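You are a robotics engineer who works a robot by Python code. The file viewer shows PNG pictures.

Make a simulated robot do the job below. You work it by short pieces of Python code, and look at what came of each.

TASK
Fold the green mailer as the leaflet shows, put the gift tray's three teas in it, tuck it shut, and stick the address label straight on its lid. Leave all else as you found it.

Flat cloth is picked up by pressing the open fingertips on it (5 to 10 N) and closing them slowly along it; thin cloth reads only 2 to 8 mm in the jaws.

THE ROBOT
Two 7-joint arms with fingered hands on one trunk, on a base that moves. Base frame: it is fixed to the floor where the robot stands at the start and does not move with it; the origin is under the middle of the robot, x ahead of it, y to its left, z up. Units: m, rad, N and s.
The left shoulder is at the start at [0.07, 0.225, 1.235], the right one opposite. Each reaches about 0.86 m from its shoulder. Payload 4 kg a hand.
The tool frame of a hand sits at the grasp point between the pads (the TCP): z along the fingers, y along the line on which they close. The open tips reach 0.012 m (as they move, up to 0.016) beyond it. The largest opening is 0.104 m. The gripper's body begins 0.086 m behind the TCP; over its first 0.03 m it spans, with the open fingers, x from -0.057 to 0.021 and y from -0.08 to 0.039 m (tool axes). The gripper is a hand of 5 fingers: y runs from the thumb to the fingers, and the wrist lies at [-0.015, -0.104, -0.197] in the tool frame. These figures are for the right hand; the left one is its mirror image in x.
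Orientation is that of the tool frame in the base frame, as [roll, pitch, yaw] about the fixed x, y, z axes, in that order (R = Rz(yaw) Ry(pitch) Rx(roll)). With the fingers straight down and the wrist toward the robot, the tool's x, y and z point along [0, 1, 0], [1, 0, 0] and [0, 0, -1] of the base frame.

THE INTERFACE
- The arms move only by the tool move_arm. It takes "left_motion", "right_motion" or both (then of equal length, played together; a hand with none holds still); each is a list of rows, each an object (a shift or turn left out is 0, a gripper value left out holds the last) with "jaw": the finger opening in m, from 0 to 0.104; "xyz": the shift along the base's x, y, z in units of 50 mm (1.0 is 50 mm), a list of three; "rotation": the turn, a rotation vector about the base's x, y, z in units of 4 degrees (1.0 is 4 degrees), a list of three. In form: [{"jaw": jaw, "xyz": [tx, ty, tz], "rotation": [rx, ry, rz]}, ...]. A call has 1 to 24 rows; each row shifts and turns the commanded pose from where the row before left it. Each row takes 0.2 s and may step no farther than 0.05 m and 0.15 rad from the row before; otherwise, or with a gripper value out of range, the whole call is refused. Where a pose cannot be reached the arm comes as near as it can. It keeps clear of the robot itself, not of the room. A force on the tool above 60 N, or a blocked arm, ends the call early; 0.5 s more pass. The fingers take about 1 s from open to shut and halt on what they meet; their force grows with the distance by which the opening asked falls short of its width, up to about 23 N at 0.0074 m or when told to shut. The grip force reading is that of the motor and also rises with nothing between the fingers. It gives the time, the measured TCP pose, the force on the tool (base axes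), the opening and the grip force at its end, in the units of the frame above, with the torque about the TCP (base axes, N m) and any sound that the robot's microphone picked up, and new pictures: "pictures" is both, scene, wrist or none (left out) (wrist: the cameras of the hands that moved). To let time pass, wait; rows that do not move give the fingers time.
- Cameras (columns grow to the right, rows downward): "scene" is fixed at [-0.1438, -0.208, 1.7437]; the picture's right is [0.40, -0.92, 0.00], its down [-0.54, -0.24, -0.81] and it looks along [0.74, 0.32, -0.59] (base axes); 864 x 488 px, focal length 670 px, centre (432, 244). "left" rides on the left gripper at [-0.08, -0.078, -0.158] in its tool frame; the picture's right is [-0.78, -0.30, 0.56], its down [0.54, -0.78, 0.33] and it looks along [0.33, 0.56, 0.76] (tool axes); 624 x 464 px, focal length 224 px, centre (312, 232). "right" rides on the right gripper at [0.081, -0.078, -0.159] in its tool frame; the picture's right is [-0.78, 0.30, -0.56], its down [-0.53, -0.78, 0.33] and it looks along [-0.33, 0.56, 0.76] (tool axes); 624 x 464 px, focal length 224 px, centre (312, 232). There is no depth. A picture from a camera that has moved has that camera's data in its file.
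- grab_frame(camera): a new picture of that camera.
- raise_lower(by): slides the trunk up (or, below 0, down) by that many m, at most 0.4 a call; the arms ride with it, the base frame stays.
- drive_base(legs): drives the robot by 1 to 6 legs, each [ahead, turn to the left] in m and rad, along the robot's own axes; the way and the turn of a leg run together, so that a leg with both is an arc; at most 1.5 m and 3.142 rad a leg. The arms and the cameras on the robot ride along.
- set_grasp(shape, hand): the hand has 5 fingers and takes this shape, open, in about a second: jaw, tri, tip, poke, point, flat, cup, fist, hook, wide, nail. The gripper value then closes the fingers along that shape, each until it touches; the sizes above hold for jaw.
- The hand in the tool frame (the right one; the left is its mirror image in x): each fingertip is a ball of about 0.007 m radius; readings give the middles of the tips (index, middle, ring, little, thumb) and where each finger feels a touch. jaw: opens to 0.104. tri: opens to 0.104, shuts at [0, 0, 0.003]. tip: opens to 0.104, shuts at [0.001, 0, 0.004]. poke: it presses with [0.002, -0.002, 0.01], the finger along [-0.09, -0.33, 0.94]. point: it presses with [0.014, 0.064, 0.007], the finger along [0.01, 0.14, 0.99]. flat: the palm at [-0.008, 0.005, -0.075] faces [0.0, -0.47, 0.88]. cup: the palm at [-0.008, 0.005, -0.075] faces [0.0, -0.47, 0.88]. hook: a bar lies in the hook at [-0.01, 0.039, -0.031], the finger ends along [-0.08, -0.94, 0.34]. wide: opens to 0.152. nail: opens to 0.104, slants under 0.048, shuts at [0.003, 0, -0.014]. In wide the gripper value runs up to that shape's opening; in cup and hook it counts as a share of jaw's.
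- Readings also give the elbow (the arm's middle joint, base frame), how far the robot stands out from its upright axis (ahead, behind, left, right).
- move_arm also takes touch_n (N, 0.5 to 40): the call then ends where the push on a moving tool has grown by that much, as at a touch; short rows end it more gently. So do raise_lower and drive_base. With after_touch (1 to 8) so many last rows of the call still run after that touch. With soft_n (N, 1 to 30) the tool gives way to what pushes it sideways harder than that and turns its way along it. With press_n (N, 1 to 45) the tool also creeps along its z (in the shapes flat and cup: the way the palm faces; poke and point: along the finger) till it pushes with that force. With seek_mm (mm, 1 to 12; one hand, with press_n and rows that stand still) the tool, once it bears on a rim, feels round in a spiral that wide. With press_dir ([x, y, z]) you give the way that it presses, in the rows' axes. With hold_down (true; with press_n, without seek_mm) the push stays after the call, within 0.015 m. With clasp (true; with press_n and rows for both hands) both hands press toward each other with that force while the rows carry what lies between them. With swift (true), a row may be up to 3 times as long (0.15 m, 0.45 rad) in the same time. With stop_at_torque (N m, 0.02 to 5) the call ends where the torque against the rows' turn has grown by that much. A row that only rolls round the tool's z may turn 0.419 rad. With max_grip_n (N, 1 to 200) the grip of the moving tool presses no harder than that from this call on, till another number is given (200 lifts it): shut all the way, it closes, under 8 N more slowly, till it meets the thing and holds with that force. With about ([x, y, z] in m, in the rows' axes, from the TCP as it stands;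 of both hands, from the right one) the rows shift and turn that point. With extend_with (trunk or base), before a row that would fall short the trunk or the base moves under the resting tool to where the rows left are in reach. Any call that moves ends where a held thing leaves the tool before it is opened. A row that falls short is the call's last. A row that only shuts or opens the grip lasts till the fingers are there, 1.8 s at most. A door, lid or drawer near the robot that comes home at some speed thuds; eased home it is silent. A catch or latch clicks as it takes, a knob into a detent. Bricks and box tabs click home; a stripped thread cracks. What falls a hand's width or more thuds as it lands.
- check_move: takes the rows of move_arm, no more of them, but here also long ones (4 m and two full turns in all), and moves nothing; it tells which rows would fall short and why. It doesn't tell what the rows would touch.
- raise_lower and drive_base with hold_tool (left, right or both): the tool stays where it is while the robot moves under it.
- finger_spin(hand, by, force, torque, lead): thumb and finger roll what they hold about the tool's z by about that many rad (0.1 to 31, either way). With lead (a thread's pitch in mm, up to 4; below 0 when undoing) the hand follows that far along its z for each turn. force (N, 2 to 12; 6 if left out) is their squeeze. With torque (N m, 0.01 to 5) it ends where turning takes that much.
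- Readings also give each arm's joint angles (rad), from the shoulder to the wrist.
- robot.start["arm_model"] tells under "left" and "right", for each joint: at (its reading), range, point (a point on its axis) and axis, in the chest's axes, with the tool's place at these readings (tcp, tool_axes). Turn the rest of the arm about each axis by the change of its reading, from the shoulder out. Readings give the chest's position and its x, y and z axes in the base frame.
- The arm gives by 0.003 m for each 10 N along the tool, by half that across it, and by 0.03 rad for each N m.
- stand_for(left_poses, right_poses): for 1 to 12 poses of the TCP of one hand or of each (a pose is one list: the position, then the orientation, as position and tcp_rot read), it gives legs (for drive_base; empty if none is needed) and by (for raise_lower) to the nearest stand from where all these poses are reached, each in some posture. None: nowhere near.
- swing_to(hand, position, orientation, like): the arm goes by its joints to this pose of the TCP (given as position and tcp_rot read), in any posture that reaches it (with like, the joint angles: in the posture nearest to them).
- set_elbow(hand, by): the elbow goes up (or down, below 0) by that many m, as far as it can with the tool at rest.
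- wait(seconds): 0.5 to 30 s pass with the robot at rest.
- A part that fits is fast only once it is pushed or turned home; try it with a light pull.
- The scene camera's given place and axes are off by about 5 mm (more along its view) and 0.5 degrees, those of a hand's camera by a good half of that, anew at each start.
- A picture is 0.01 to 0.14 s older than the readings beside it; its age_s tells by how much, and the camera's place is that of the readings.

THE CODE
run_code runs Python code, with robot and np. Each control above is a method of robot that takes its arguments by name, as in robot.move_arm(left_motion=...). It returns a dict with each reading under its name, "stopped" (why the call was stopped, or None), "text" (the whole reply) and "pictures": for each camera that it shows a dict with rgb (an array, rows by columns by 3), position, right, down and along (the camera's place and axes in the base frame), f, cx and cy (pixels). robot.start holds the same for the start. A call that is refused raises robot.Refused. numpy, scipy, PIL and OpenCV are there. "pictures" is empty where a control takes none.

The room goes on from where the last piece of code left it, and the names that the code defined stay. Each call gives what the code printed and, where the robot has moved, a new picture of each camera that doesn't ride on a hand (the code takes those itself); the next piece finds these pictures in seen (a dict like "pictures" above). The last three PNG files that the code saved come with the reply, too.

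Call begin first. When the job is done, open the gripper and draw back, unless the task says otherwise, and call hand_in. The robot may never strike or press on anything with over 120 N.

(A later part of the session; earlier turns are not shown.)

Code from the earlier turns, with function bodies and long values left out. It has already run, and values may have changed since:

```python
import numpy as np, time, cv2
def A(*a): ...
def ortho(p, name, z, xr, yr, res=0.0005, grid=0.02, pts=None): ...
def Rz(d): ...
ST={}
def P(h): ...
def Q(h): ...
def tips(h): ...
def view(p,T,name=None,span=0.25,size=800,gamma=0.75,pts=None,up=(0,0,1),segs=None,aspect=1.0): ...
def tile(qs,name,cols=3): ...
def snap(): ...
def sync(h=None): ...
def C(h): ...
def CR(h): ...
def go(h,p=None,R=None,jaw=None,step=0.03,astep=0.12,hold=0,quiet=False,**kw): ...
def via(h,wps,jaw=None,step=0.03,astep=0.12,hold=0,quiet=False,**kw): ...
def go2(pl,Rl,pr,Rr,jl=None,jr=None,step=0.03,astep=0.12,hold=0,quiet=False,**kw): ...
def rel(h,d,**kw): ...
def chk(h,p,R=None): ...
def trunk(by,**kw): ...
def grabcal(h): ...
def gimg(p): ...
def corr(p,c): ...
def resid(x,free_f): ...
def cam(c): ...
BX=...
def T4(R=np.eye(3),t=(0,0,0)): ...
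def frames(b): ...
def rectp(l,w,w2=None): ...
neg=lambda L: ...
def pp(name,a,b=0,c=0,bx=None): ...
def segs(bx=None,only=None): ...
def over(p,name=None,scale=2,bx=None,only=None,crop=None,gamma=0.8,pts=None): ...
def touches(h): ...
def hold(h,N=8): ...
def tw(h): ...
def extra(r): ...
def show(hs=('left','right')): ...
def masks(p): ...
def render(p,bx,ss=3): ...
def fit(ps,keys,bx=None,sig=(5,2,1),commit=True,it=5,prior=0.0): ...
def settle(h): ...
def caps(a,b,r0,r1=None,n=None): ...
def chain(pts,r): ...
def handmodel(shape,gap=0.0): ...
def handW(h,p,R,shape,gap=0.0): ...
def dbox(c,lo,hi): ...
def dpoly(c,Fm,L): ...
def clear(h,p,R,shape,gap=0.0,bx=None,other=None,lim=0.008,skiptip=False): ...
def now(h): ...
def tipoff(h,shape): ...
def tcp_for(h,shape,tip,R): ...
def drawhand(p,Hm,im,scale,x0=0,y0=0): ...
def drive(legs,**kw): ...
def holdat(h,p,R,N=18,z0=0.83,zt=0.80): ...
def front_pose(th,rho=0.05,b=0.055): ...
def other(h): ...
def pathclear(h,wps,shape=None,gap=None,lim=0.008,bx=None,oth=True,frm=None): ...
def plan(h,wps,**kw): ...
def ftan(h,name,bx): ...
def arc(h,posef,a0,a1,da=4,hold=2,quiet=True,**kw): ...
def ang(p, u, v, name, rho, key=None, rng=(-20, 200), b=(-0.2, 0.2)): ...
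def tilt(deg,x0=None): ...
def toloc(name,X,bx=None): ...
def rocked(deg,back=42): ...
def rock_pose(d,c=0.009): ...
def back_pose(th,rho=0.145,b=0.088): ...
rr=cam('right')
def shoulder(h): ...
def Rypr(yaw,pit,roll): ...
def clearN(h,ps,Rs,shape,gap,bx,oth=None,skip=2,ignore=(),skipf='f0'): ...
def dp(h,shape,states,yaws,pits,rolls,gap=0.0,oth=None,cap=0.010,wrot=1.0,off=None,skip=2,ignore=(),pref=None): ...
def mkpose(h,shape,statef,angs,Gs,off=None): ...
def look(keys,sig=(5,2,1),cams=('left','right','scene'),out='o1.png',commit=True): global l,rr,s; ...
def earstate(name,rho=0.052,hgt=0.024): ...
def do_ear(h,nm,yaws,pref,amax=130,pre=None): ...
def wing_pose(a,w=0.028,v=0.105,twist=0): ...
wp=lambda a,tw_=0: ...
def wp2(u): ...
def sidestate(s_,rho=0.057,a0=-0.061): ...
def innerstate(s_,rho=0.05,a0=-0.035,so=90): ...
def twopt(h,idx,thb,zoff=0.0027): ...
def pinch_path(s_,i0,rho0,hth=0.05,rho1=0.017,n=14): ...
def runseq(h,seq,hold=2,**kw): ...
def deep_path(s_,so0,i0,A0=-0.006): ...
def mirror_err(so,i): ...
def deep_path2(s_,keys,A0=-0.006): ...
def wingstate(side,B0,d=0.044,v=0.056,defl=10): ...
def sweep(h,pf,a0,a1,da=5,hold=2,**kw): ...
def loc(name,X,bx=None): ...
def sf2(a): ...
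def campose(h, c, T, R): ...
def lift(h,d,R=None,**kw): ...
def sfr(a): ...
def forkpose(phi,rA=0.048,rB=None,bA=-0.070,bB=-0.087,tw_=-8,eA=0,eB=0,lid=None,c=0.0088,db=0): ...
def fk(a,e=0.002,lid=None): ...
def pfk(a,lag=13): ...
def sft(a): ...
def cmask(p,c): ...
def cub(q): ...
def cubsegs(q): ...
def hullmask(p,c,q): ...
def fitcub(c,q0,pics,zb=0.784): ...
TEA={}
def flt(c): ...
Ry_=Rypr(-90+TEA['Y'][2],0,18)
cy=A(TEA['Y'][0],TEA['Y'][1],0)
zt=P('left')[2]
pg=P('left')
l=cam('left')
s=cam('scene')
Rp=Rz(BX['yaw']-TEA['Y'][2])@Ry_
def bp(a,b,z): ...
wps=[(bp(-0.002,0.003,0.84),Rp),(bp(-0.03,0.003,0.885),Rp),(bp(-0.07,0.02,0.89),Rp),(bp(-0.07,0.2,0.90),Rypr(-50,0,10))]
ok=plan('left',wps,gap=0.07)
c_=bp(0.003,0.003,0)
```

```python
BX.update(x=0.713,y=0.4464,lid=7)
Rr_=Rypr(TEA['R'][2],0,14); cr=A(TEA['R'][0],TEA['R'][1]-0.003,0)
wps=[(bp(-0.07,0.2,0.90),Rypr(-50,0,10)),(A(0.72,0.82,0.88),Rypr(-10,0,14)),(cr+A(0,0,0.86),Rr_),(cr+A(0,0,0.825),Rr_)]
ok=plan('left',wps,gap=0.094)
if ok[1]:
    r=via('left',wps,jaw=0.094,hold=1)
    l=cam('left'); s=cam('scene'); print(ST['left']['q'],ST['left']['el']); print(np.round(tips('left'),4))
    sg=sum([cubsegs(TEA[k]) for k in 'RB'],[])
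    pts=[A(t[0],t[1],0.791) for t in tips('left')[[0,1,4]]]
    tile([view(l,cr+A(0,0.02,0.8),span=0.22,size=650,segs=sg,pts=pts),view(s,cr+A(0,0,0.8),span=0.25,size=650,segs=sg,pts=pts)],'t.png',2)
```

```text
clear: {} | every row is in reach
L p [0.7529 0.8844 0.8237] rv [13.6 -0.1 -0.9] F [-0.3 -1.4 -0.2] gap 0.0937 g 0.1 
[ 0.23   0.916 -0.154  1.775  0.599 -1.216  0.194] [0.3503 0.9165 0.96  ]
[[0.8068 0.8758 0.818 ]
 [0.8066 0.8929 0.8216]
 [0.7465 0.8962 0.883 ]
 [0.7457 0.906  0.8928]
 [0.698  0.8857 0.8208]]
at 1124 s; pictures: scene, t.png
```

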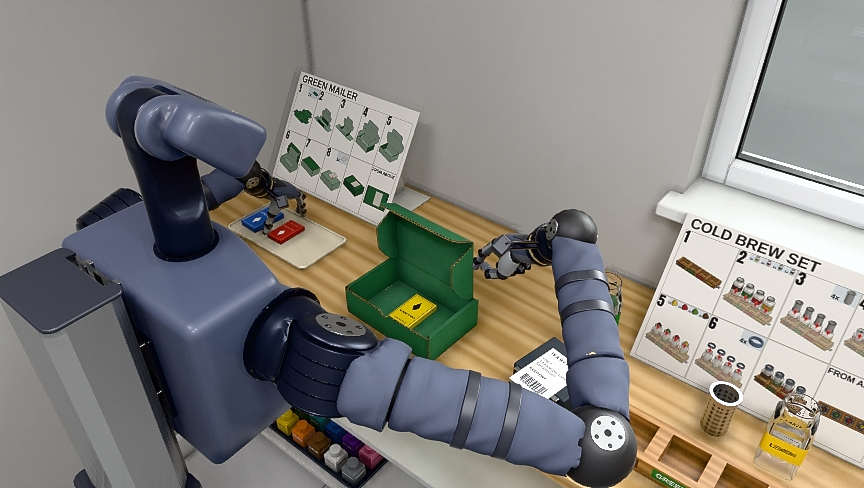

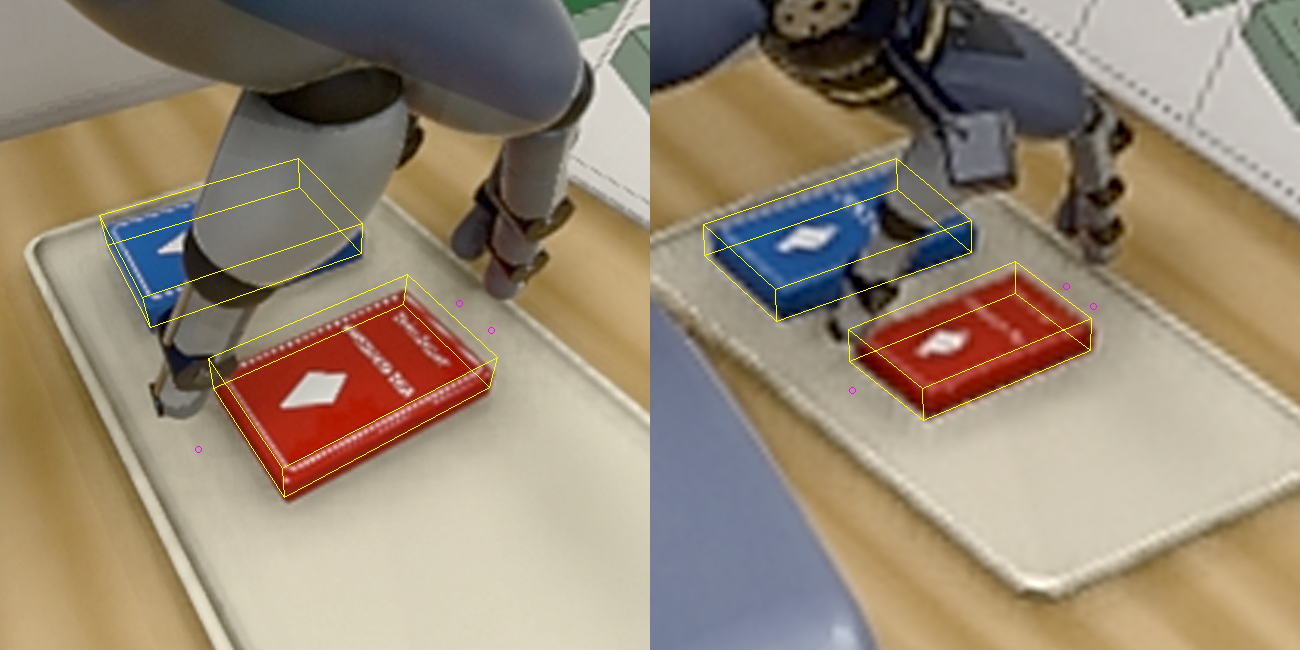

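```python
Rr_=Rypr(TEA['R'][2],0,9); cr=A(TEA['R'][0]-0.0005,TEA['R'][1]-0.008,0)
Rp=Rz(BX['yaw']-TEA['R'][2])@Rr_
for dz in (0,0.04,0.075): print(flt(clear('left',bp(-0.002,0.062-0.008,0.796+dz),Rp,'tri',0.09,lim=0.012)))
r=go('left',cr+A(0,0,0.805),Rr_,step=0.01,quiet=True)
r=go('left',cr+A(0,0,0.792),Rr_,step=0.003,touch_n=1.5)
zt=P('left')[2]; print('z',zt)
r=go('left',jaw=0.0,hold=3,max_grip_n=8)
pg=P('left'); Rg=Q('left')
r=go('left',C('left')+A(0,0,0.03),CR('left'),step=0.008,hold=3)
l=cam('left'); s=cam('scene')
tile([view(l,cr+A(0,0,0.82),span=0.2,size=650),view(s,cr+A(0,0,0.82),span=0.25,size=650)],'t.png',2)
```

```text
{'th/front': 7, 'f0/back': 9, 'palm/wl': 5, 'f3/ml': 11, 'f3/il': 11}
{'th/front': 11, 'f1/lid': 8, 'palm/wl': 2}
{'f1/lid': 5, 'palm/wl': 2}
L p [0.7531 0.8792 0.7954] rv [ 9.1 -0.2 -1. ] F [-0.8  0.2  0.5] gap 0.0936 g 0.1 {'idx': [0.8071, 0.8712, 0.784]}
    stopped in row 5 (left hand): the force on the tool changed by as much as was asked 
z 0.7954
L p [0.7536 0.8791 0.7962] rv [ 8.8 -0.2 -1. ] F [-0.5 -0.6  2.3] gap 0.0749 g 8.0 {'idx': [0.7976, 0.8679, 0.7875], 'mid': [0.7939, 0.8869, 0.7935], 'thumb': [0.7145, 0.8803, 0.7935]}
L p [0.7515 0.8795 0.8272] rv [ 8.7  0.2 -1.1] F [-0.2 -0.3 -2. ] gap 0.0755 g 8.4 {'idx': [0.7916, 0.8707, 0.8215], 'mid': [0.7913, 0.888, 0.8244], 'thumb': [0.7116, 0.8804, 0.824]}
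at 1131 s; pictures: scene, t.png
```

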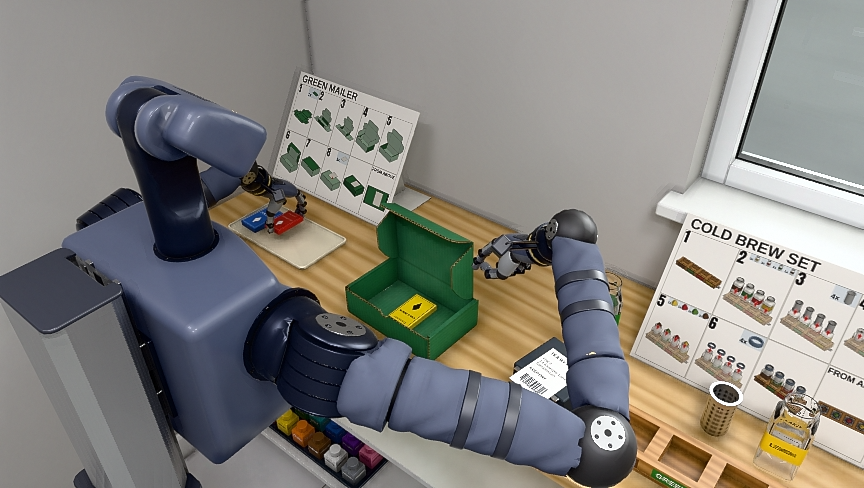

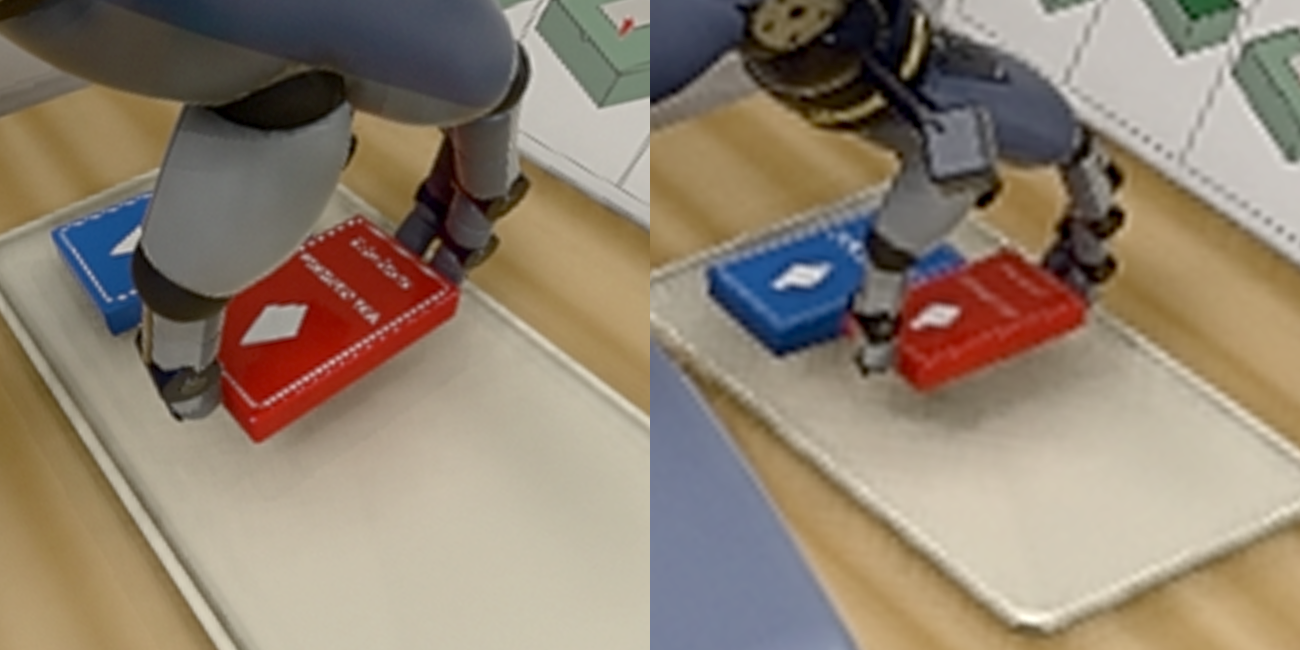

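```python
wps=[(A(0.72,0.86,0.885),Rr_),(bp(-0.08,0.22,0.885),Rp),(bp(-0.08,0.04,0.885),Rp),(bp(-0.010,0.04,0.88),Rp),(bp(-0.002,0.04,0.85),Rp),(bp(-0.001,0.045,0.82),Rp)]
ok=plan('left',wps,gap=0.08)
if ok[1] and all(v[0]>2 for v in ok[0].values()):
    r=via('left',wps,step=0.02,hold=2)
    look(['x','y','yaw','lid'],sig=(3,1),out=None,commit=False)
    off=A(TEA['R'][0],TEA['R'][1],0)-pg
    q=list(TEA['R']); c_=P('left')+Rz(BX['yaw']-TEA['R'][2])@off; q[0],q[1],q[2]=c_[0],c_[1],BX['yaw']; q[5]=0.7955+P('left')[2]-pg[2]; q[6]=0.7834+P('left')[2]-pg[2]
    tile([view(p,bp(0,0.03,0.81),span=0.25,size=600,segs=cubsegs(q)+cubsegs(TEA['Y'])+segs(only=['base','il'])) for p in (l,rr,s)],'t.png',3)
```

```text
clear: {} | every row is in reach
L p [0.7154 0.4911 0.82  ] rv [ 8.8 -0.1 -3.2] F [0.6 0.2 0. ] gap 0.0724 g 8.4 {'idx': [0.7573, 0.4805, 0.8159], 'mid': [0.7576, 0.4967, 0.8096], 'thumb': [0.6778, 0.4938, 0.8167]}
fit {'x': 0.7145, 'y': 0.4475, 'yaw': -3.4, 'lid': 7.3} cost 3293.9 info [38.97 53.45 20.45 47.5 ]
at 1138 s; pictures: scene, t.png
```

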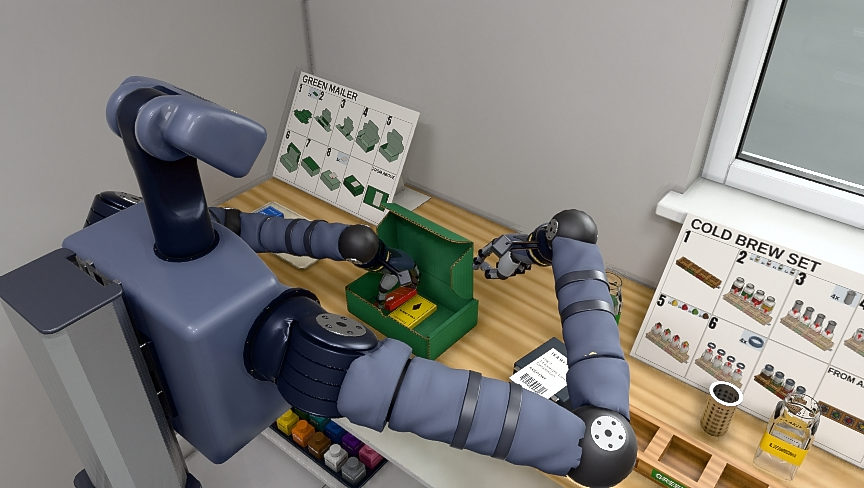

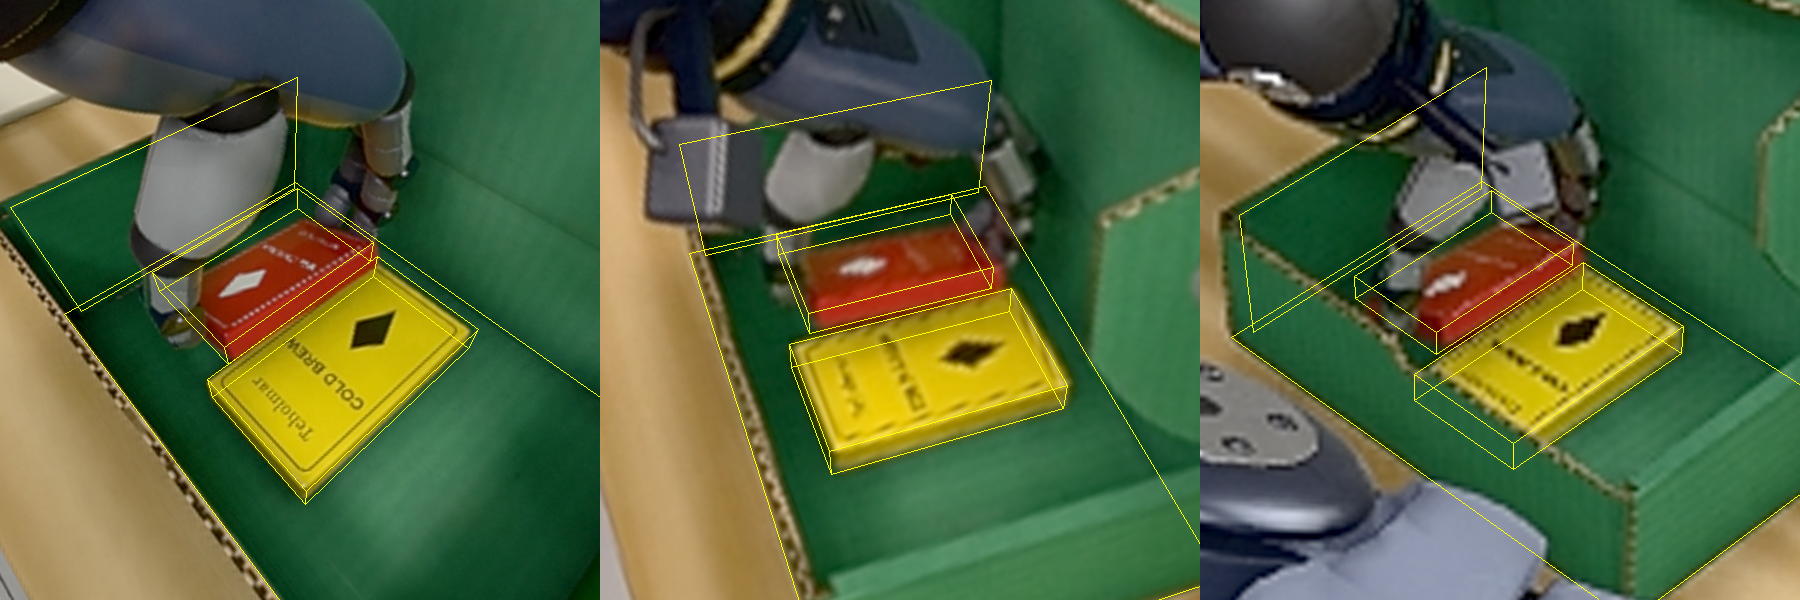

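```python
r=go('left',bp(-0.001,0.055,0.818),Rp,step=0.005,quiet=True)
r=go('left',bp(-0.001,0.055,0.799),Rp,step=0.003,touch_n=2.5)
l=cam('left'); v1=view(l,bp(0,0.03,0.81),span=0.2,size=600)
r=go('left',jaw=0.088,hold=3)
l=cam('left'); v2=view(l,bp(0,0.03,0.81),span=0.2,size=600)
tile([v1,v2],'t.png',2)
```

```text
L p [0.7174 0.5012 0.8107] rv [ 8.8 -0.2 -3.2] F [ 0.6 -0.   0.3] gap 0.0718 g 8.2 {'idx': [0.7589, 0.4912, 0.8068], 'mid': [0.7599, 0.5062, 0.8016], 'thumb': [0.6786, 0.5035, 0.8078]}
    stopped in row 5 (left hand): the force on the tool changed by as much as was asked 
L p [0.7163 0.5002 0.8112] rv [ 8.8 -0.1 -3.2] F [-0.1  0.4 -0.4] gap 0.0861 g 0.0
at 1142 s; pictures: scene, t.png
```

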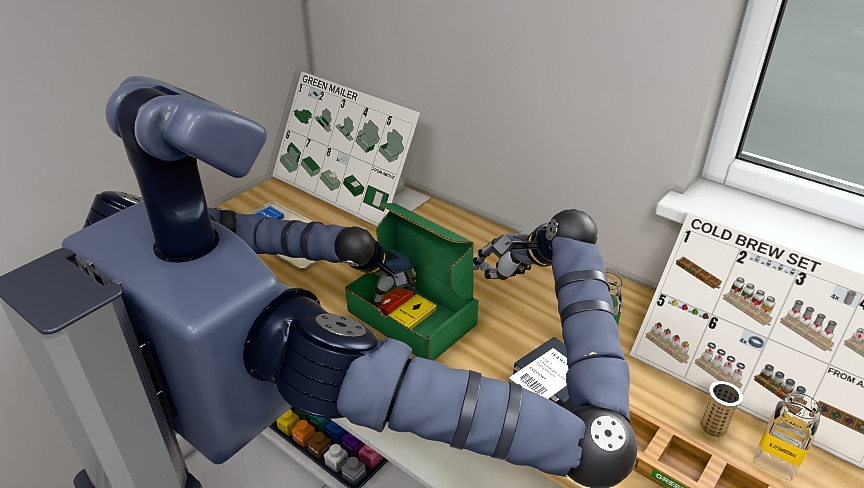

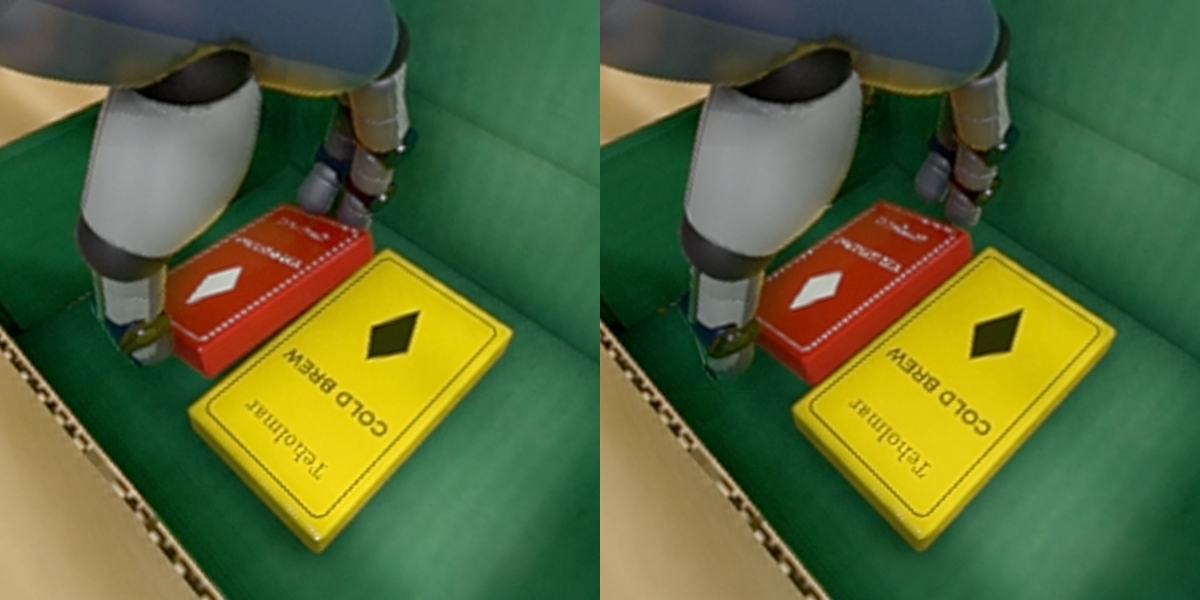

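```python
wps=[(bp(-0.002,0.045,0.83),Rp),(bp(-0.006,0.04,0.86),Rp),(bp(-0.02,0.04,0.885),Rp),(bp(-0.05,0.12,0.90),Rypr(-3,5,0))]
wps=wps[:3]+[(bp(-0.075,0.04,0.89),Rp),(bp(-0.075,0.16,0.89),Rypr(-10,10,0))]
ok=plan('left',wps,gap=0.088)
r=via('left',wps,step=0.02,hold=1)
look(['x','y','yaw','lid'],sig=(3,1),out=None,commit=False)
c_=bp(0.003,0.0625,0); qR=[c_[0],c_[1],BX['yaw'],0.080,0.049,0.7955,0.783]
tile([view(p,bp(0,0.04,0.80),span=0.2,size=600,segs=cubsegs(qR)+cubsegs(TEA['Y'])) for p in (l,rr,s)],'t.png',3)
```

```text
clear: {'palm/wl': (6, 0)} | every row is in reach
L p [0.6464 0.6111 0.8912] rv [ 0.8  9.9 -9.9] F [ 0.1 -0.2 -0.1] gap 0.0861 g 0.1 
fit {'x': 0.7142, 'y': 0.4466, 'yaw': -4.1, 'lid': 7.1} cost 2846.7 info [13.83 21.32  8.37 45.6 ]
at 1146 s; pictures: scene, t.png
```

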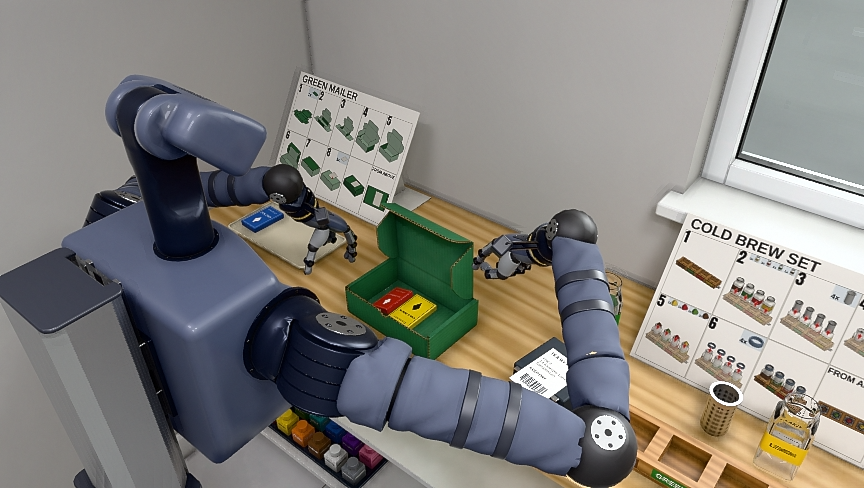

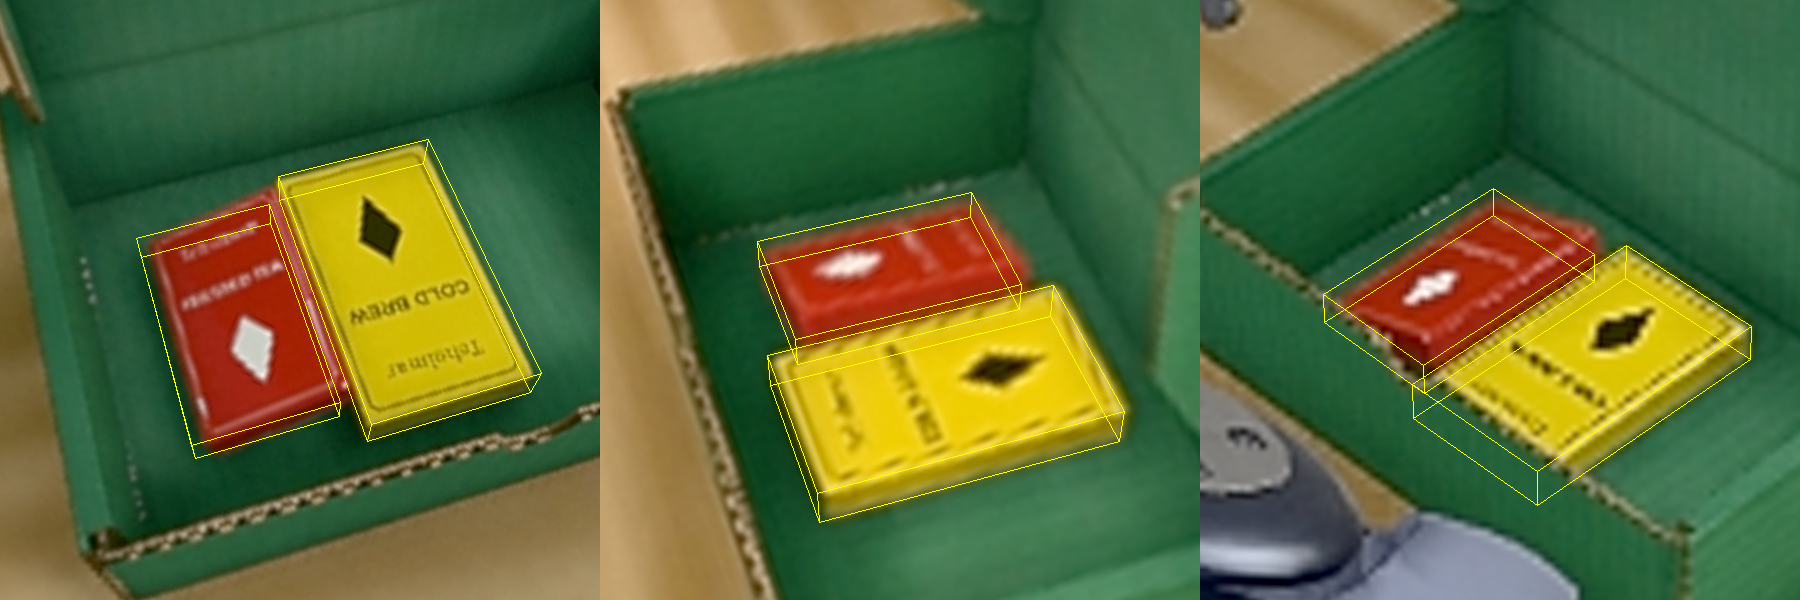

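```python
Rq=Rypr(BX['yaw'],0,12)
wps=[(bp(-0.06,0.05,0.89),Rq),(bp(0.0,0.046,0.87),Rq),(bp(0.0,0.048,0.824),Rq)]
ok=plan('left',wps,gap=0.0)
r=via('left',wps,jaw=0.004,step=0.025,hold=1)
r=go('left',bp(0.0,0.048,0.808),Rq,step=0.003,touch_n=1.5)
z0=P('left')[2]
r=go('left',bp(0.0,0.053,max(z0-0.008,0.8045)),Rq,step=0.002,touch_n=5)
r=go('left',bp(0.0,0.045,0.85),Rq,step=0.02,hold=1)
look(None,out=None)
tile([view(p,bp(0,0.04,0.80),span=0.2,size=600,segs=cubsegs(qR)+cubsegs(TEA['Y'])) for p in (l,rr,s)],'t.png',3)
```

```text
clear: {} | every row is in reach
L p [0.7135 0.495  0.8238] rv [12.  -0.1 -3.5] F [-0.3  0.7  0.7] gap 0.0156 g 0.1 
L p [0.7138 0.4941 0.8113] rv [11.9 -0.  -3.5] F [1.1 0.4 1.5] gap 0.0042 g 0.1 {'idx': [0.7222, 0.4827, 0.7964]}
    stopped in row 6 (left hand): the force on the tool changed by as much as was asked 
L p [0.7162 0.4942 0.8097] rv [11.8 -0.4 -3.4] F [-0.1 -0.7  2.5] gap 0.0053 g 0.0 {'idx': [0.7246, 0.4831, 0.7953]}
    stopped in row 5 (left hand): the force on the tool changed by as much as was asked 
L p [0.715  0.4921 0.8492] rv [11.8 -0.3 -3.5] F [-0.3  0.1  0. ] gap 0.004 g 0.0
at 1153 s; pictures: scene, t.png
```

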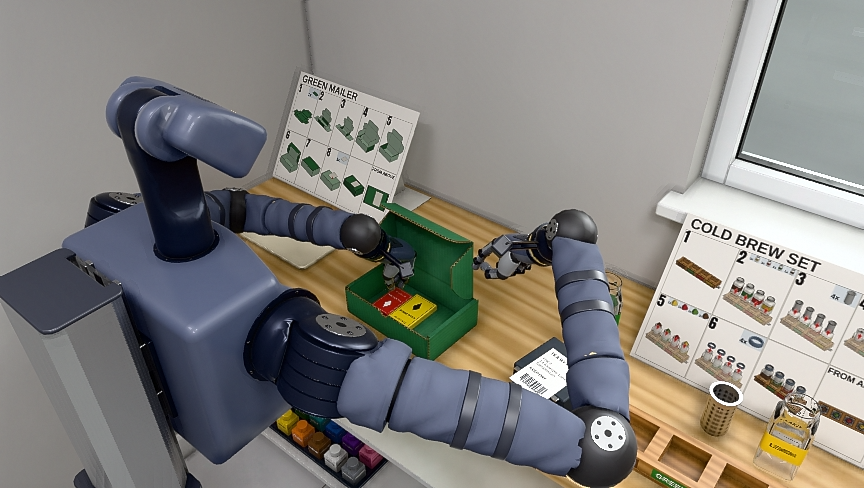

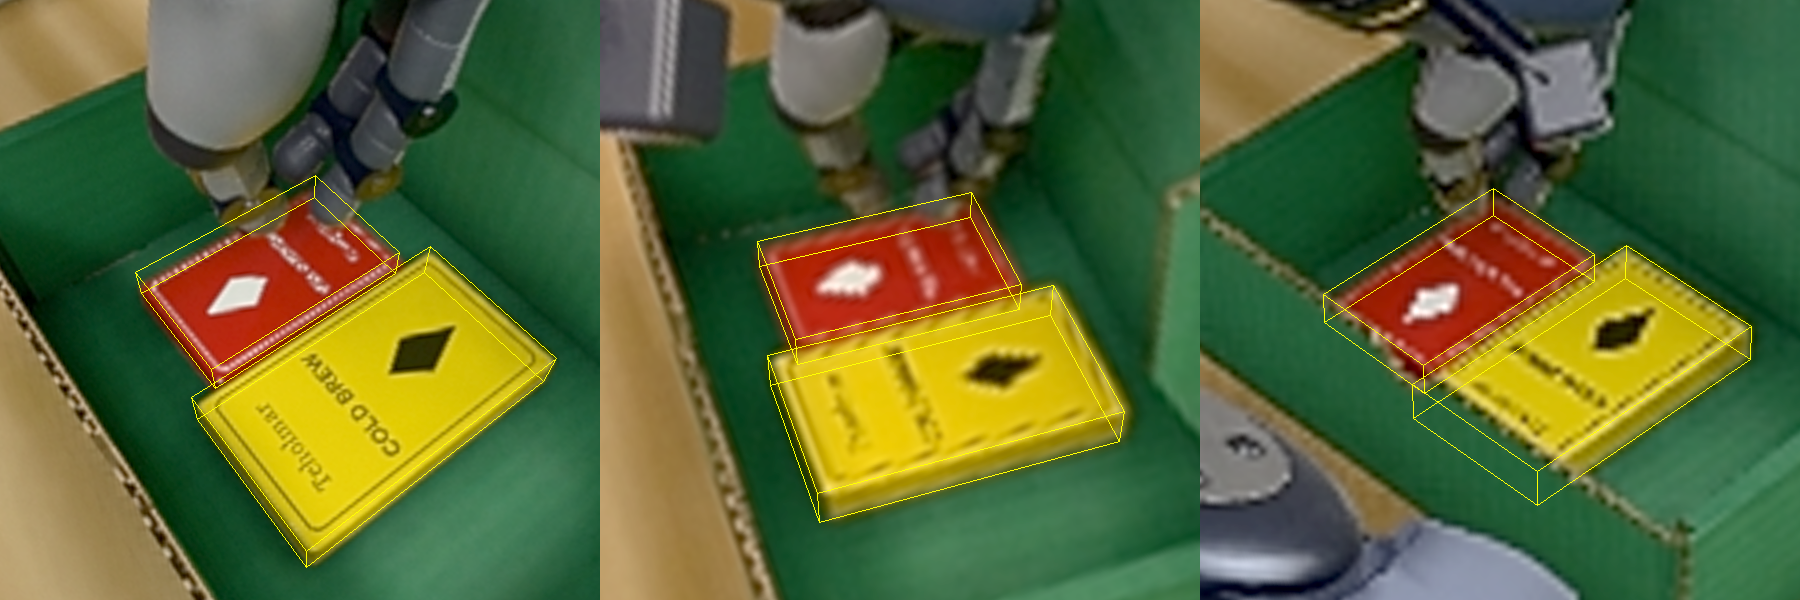

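```python
Rb=Rypr(TEA['B'][2],0,0); cb=A(TEA['B'][0],TEA['B'][1]-0.0025,0)
wps=[(bp(-0.02,0.04,0.885),Rq),(bp(-0.075,0.05,0.89),Rq),(bp(-0.075,0.2,0.89),Rb),(cb+A(-0.02,-0.03,0.88),Rb),(cb+A(0,0,0.86),Rb),(cb+A(0,0,0.825),Rb)]
ok=plan('left',wps,gap=0.004)
if ok[1]:
    r=via('left',wps[:3],quiet=True)
    r=via('left',wps[3:],jaw=0.104,hold=1)
    l=cam('left'); s=cam('scene'); print(ST['left']['q'],ST['left']['el']); print(np.round(tips('left'),4))
    TEA['B'][5]=0.797
    sg=cubsegs(TEA['B'])
    pts=[A(t[0],t[1],0.791) for t in tips('left')[[0,1,4]]]
    tile([view(l,cb+A(0,0.0,0.8),span=0.2,size=650,segs=sg,pts=pts),view(s,cb+A(0,0,0.8),span=0.25,size=650,segs=sg,pts=pts)],'t.png',2)
```

```text
clear: {} | every row is in reach
L p [0.7522 0.9756 0.8228] rv [-0.  -0.1 -3.5] F [-0.7 -0.5  0.5] gap 0.0957 g 0.1 
[ 0.941  1.389 -1.234  1.405  1.559 -0.627 -0.082] [0.352  0.9818 1.1144]
[[0.8098 0.964  0.8201]
 [0.8114 0.9811 0.8191]
 [0.7457 1.0009 0.8788]
 [0.7463 1.012  0.8832]
 [0.6922 0.9795 0.8216]]
at 1161 s; pictures: scene, t.png
```

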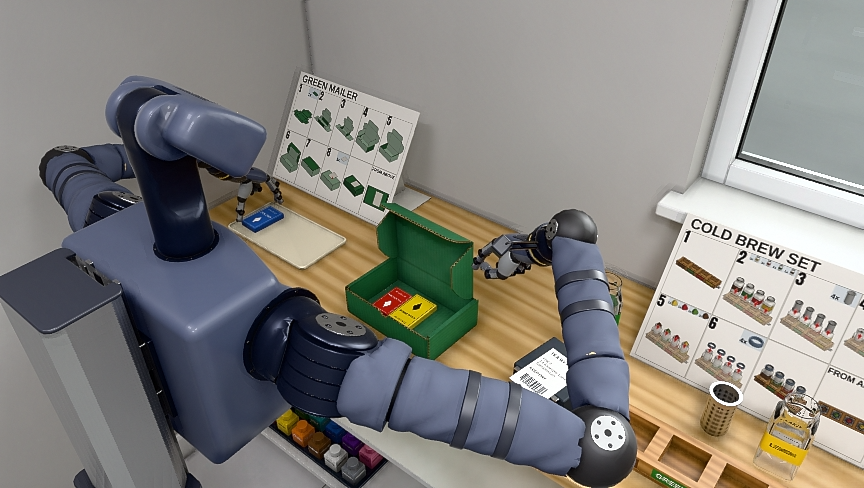

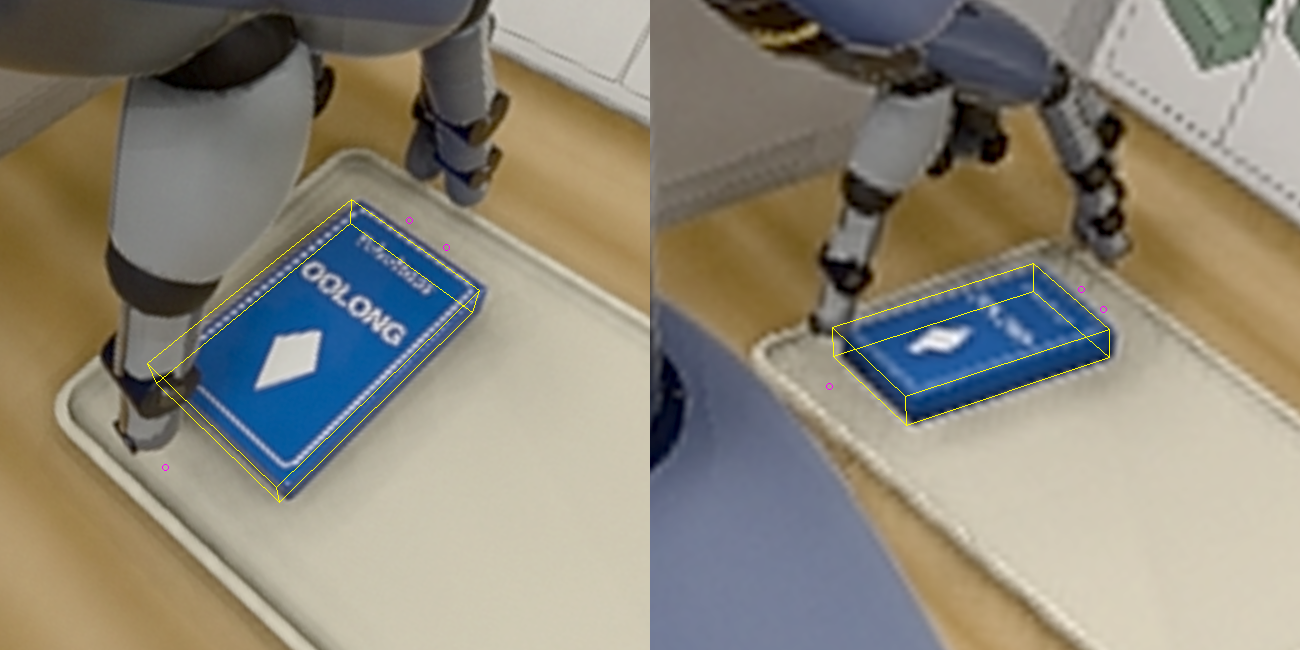

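```python
cb2=cb+A(0.0035,-0.004,0)
r=go('left',cb2+A(0,0,0.81),Rb,step=0.01,hold=1)
r=go('left',cb2+A(0,0,0.792),Rb,step=0.003,touch_n=1.5)
zt=P('left')[2]; print('z',zt)
if zt<0.799:
    r=go('left',jaw=0.0,hold=3,max_grip_n=8)
    pg=P('left'); Rg=Q('left')
    r=go('left',C('left')+A(0,0,0.03),CR('left'),step=0.008,hold=3)
l=cam('left'); s=cam('scene')
tile([view(l,cb+A(0,0,0.82),span=0.2,size=650),view(s,cb+A(0,0,0.82),span=0.25,size=650)],'t.png',2)
```

```text
L p [0.7573 0.9706 0.8077] rv [ 0.1 -0.2 -3.5] F [0.2 0.4 0.2] gap 0.0957 g 0.0 
L p [0.7569 0.9689 0.7953] rv [ 0.3 -0.2 -3.7] F [-0.6  0.2  0.8] gap 0.0957 g 0.0 {'mid': [0.8197, 0.977, 0.7833]}
    stopped in row 6 (left hand): the force on the tool changed by as much as was asked 
z 0.7953
L p [0.7569 0.9689 0.7954] rv [ 0.3 -0.1 -3.7] F [-0.1 -0.  -0.3] gap 0.087 g 7.4 {'idx': [0.803, 0.9565, 0.796], 'mid': [0.8054, 0.9747, 0.7909], 'thumb': [0.7119, 0.9715, 0.7966]}
L p [0.7574 0.9694 0.8253] rv [ 0.3 -0.1 -3.7] F [ 0.1 -0.2 -1.1] gap 0.0888 g 8.0 {'idx': [0.8043, 0.9578, 0.8257], 'mid': [0.8051, 0.9754, 0.8216], 'thumb': [0.7127, 0.9728, 0.8265]}
at 1170 s; pictures: scene, t.png
```

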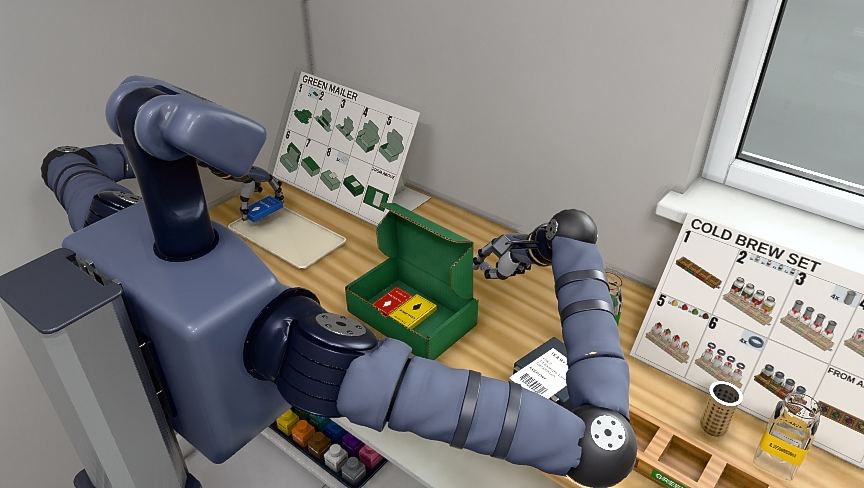

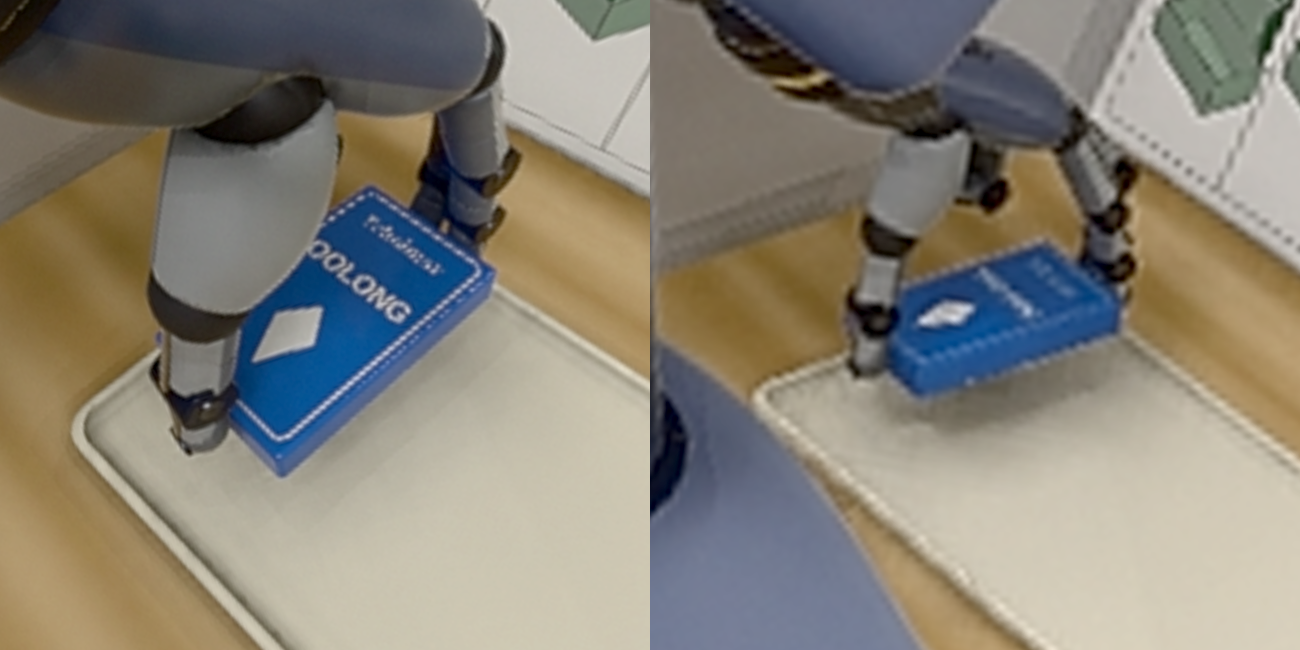

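```python
print(chk('right',A(0.70,0.13,1.0),Rypr(60,-5,10)))
r=go('right',A(0.70,0.13,1.0),Rypr(60,-5,10),quiet=True)
Rp=Rz(BX['yaw']-TEA['B'][2])@Rb
wps=[(A(0.73,0.95,0.885),Rb),(bp(-0.08,0.22,0.885),Rp),(bp(-0.08,-0.055,0.885),Rp),(bp(-0.010,-0.062,0.88),Rp),(bp(-0.004,-0.064,0.85),Rp),(bp(-0.002,-0.0655,0.82),Rp)]
ok=plan('left',wps,gap=0.09)
if ok[1] and all(v[0]>1 for v in ok[0].values()):
    r=via('left',wps,step=0.02,hold=2)
    look(['x','y','yaw','lid'],sig=(3,1),out=None,commit=False)
    off=A(TEA['B'][0]+0.002,TEA['B'][1],0)-pg
    q=list(TEA['B']); c_=P('left')+Rz(BX['yaw']-TEA['B'][2])@off; q[0],q[1],q[2]=c_[0],c_[1],BX['yaw']; q[5]=0.797+P('left')[2]-pg[2]; q[6]=0.7834+P('left')[2]-pg[2]
    print(loc('base',c_))
    tile([view(p,bp(0,-0.03,0.81),span=0.25,size=600,segs=cubsegs(q)+cubsegs(TEA['Y'])+segs(only=['base','ir'])) for p in (l,rr,s)],'t.png',3)
```

```text
every row is in reach
clear: {} | every row is in reach
L p [0.7072 0.3822 0.8203] rv [-0.1  0.2 -3.7] F [-0.4  0.4 -0.7] gap 0.087 g 7.8 {'idx': [0.7524, 0.371, 0.8197], 'mid': [0.7535, 0.3881, 0.817], 'thumb': [0.6609, 0.3865, 0.8229]}
fit {'x': 0.7138, 'y': 0.4461, 'yaw': -3.5, 'lid': 6.7} cost 1749.7 info [17.19 32.28  8.92 38.02]
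[-0.003  -0.0587 -0.7561]
at 1180 s; pictures: scene, t.png
```

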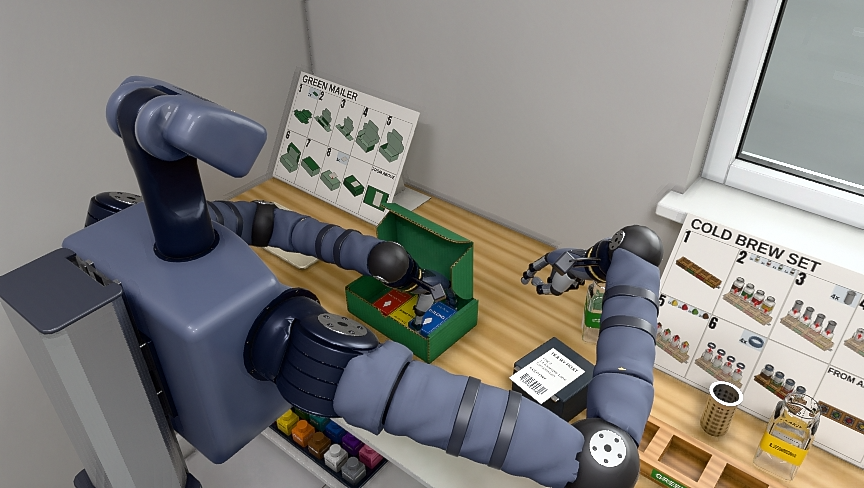

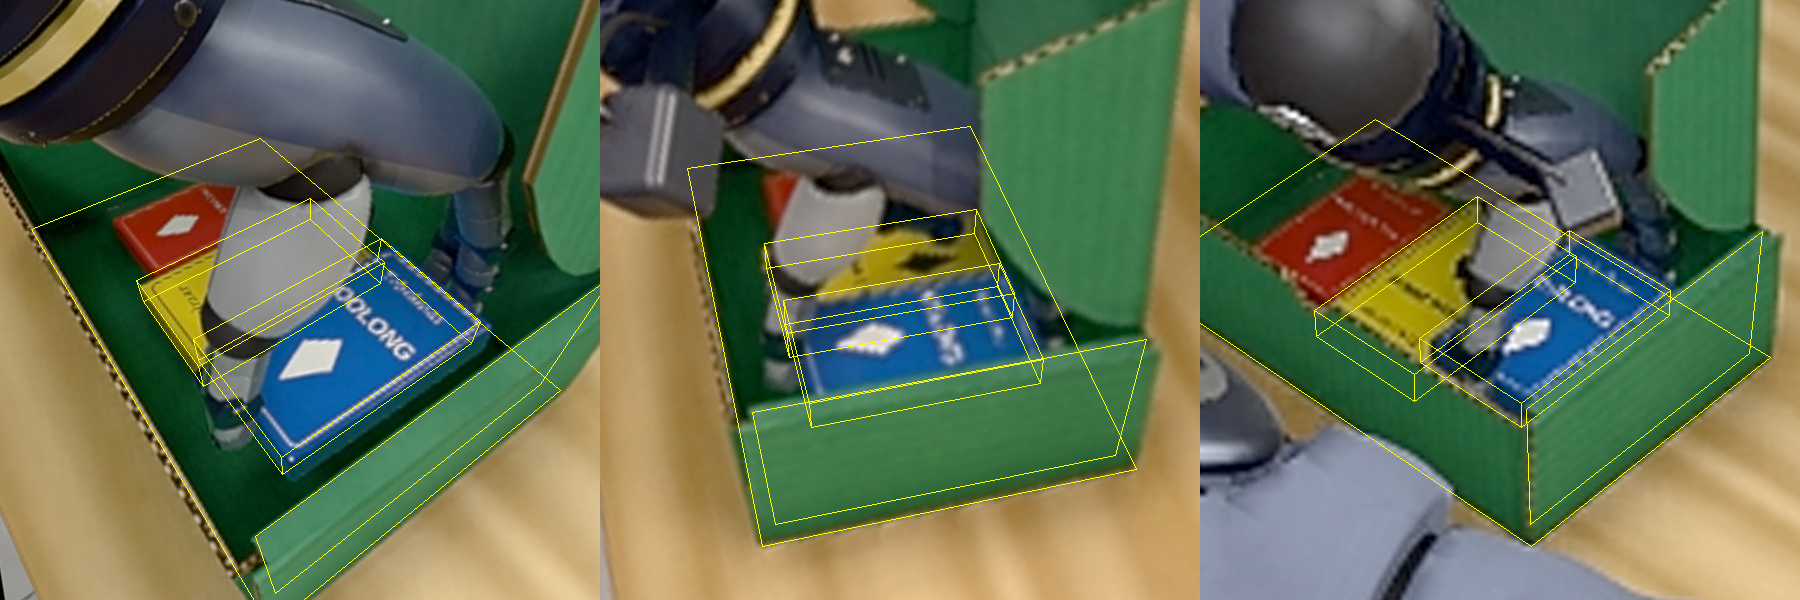

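```python
r=go('left',bp(0.0,-0.0655,0.805),Rp,step=0.008,quiet=True)
r=go('left',bp(0.0,-0.0655,0.793),Rp,step=0.003,touch_n=1.5)
r=go('left',jaw=0.101,hold=2)
wps=[(bp(-0.001,-0.062,0.82),Rp),(bp(-0.005,-0.058,0.85),Rp),(bp(-0.012,-0.05,0.875),Rp),(bp(-0.03,-0.04,0.885),Rp),(bp(-0.085,0.0,0.89),Rp),(bp(-0.075,0.10,0.89),Rypr(-10,10,0))]
ok=plan('left',wps,gap=0.101)
r=via('left',wps,step=0.015,hold=1)
look(['x','y','yaw','lid'],sig=(3,1),out=None)
ortho(l,'t2.png',0.797,(0.62,0.82),(0.31,0.58),res=0.0004,grid=0.02)
tile([view(p,bp(0,0.0,0.80),span=0.28,size=600,segs=segs(only=['base'])) for p in (l,rr,s)],'t.png',3)
```

```text
L p [0.7095 0.3818 0.7949] rv [-0.1  0.  -3.7] F [-0.9  0.6  1.2] gap 0.0893 g 7.7 {'idx': [0.7549, 0.3698, 0.796], 'mid': [0.7578, 0.3883, 0.7894], 'thumb': [0.6634, 0.3857, 0.7984]}
    stopped in row 4 (left hand): the force on the tool changed by as much as was asked 
L p [0.7085 0.3823 0.7952] rv [-0.1  0.2 -3.7] F [-0.5 -0.   1. ] gap 0.0967 g 0.0 
clear: {'th/front': (5, 0), 'f1/back': (4, 0), 'f0/lid': (5, 0)} | every row is in reach
L p [0.6433 0.5515 0.8906] rv [ 1.  10.2 -9.8] F [0.2 0.1 0.1] gap 0.1006 g 0.1 
fit {'x': 0.7149, 'y': 0.4459, 'yaw': -3.7, 'lid': 7.7} cost 2455.4 info [ 16.85  14.86   7.76 112.26]
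at 1189 s; pictures: scene, t2.png, t.png
```

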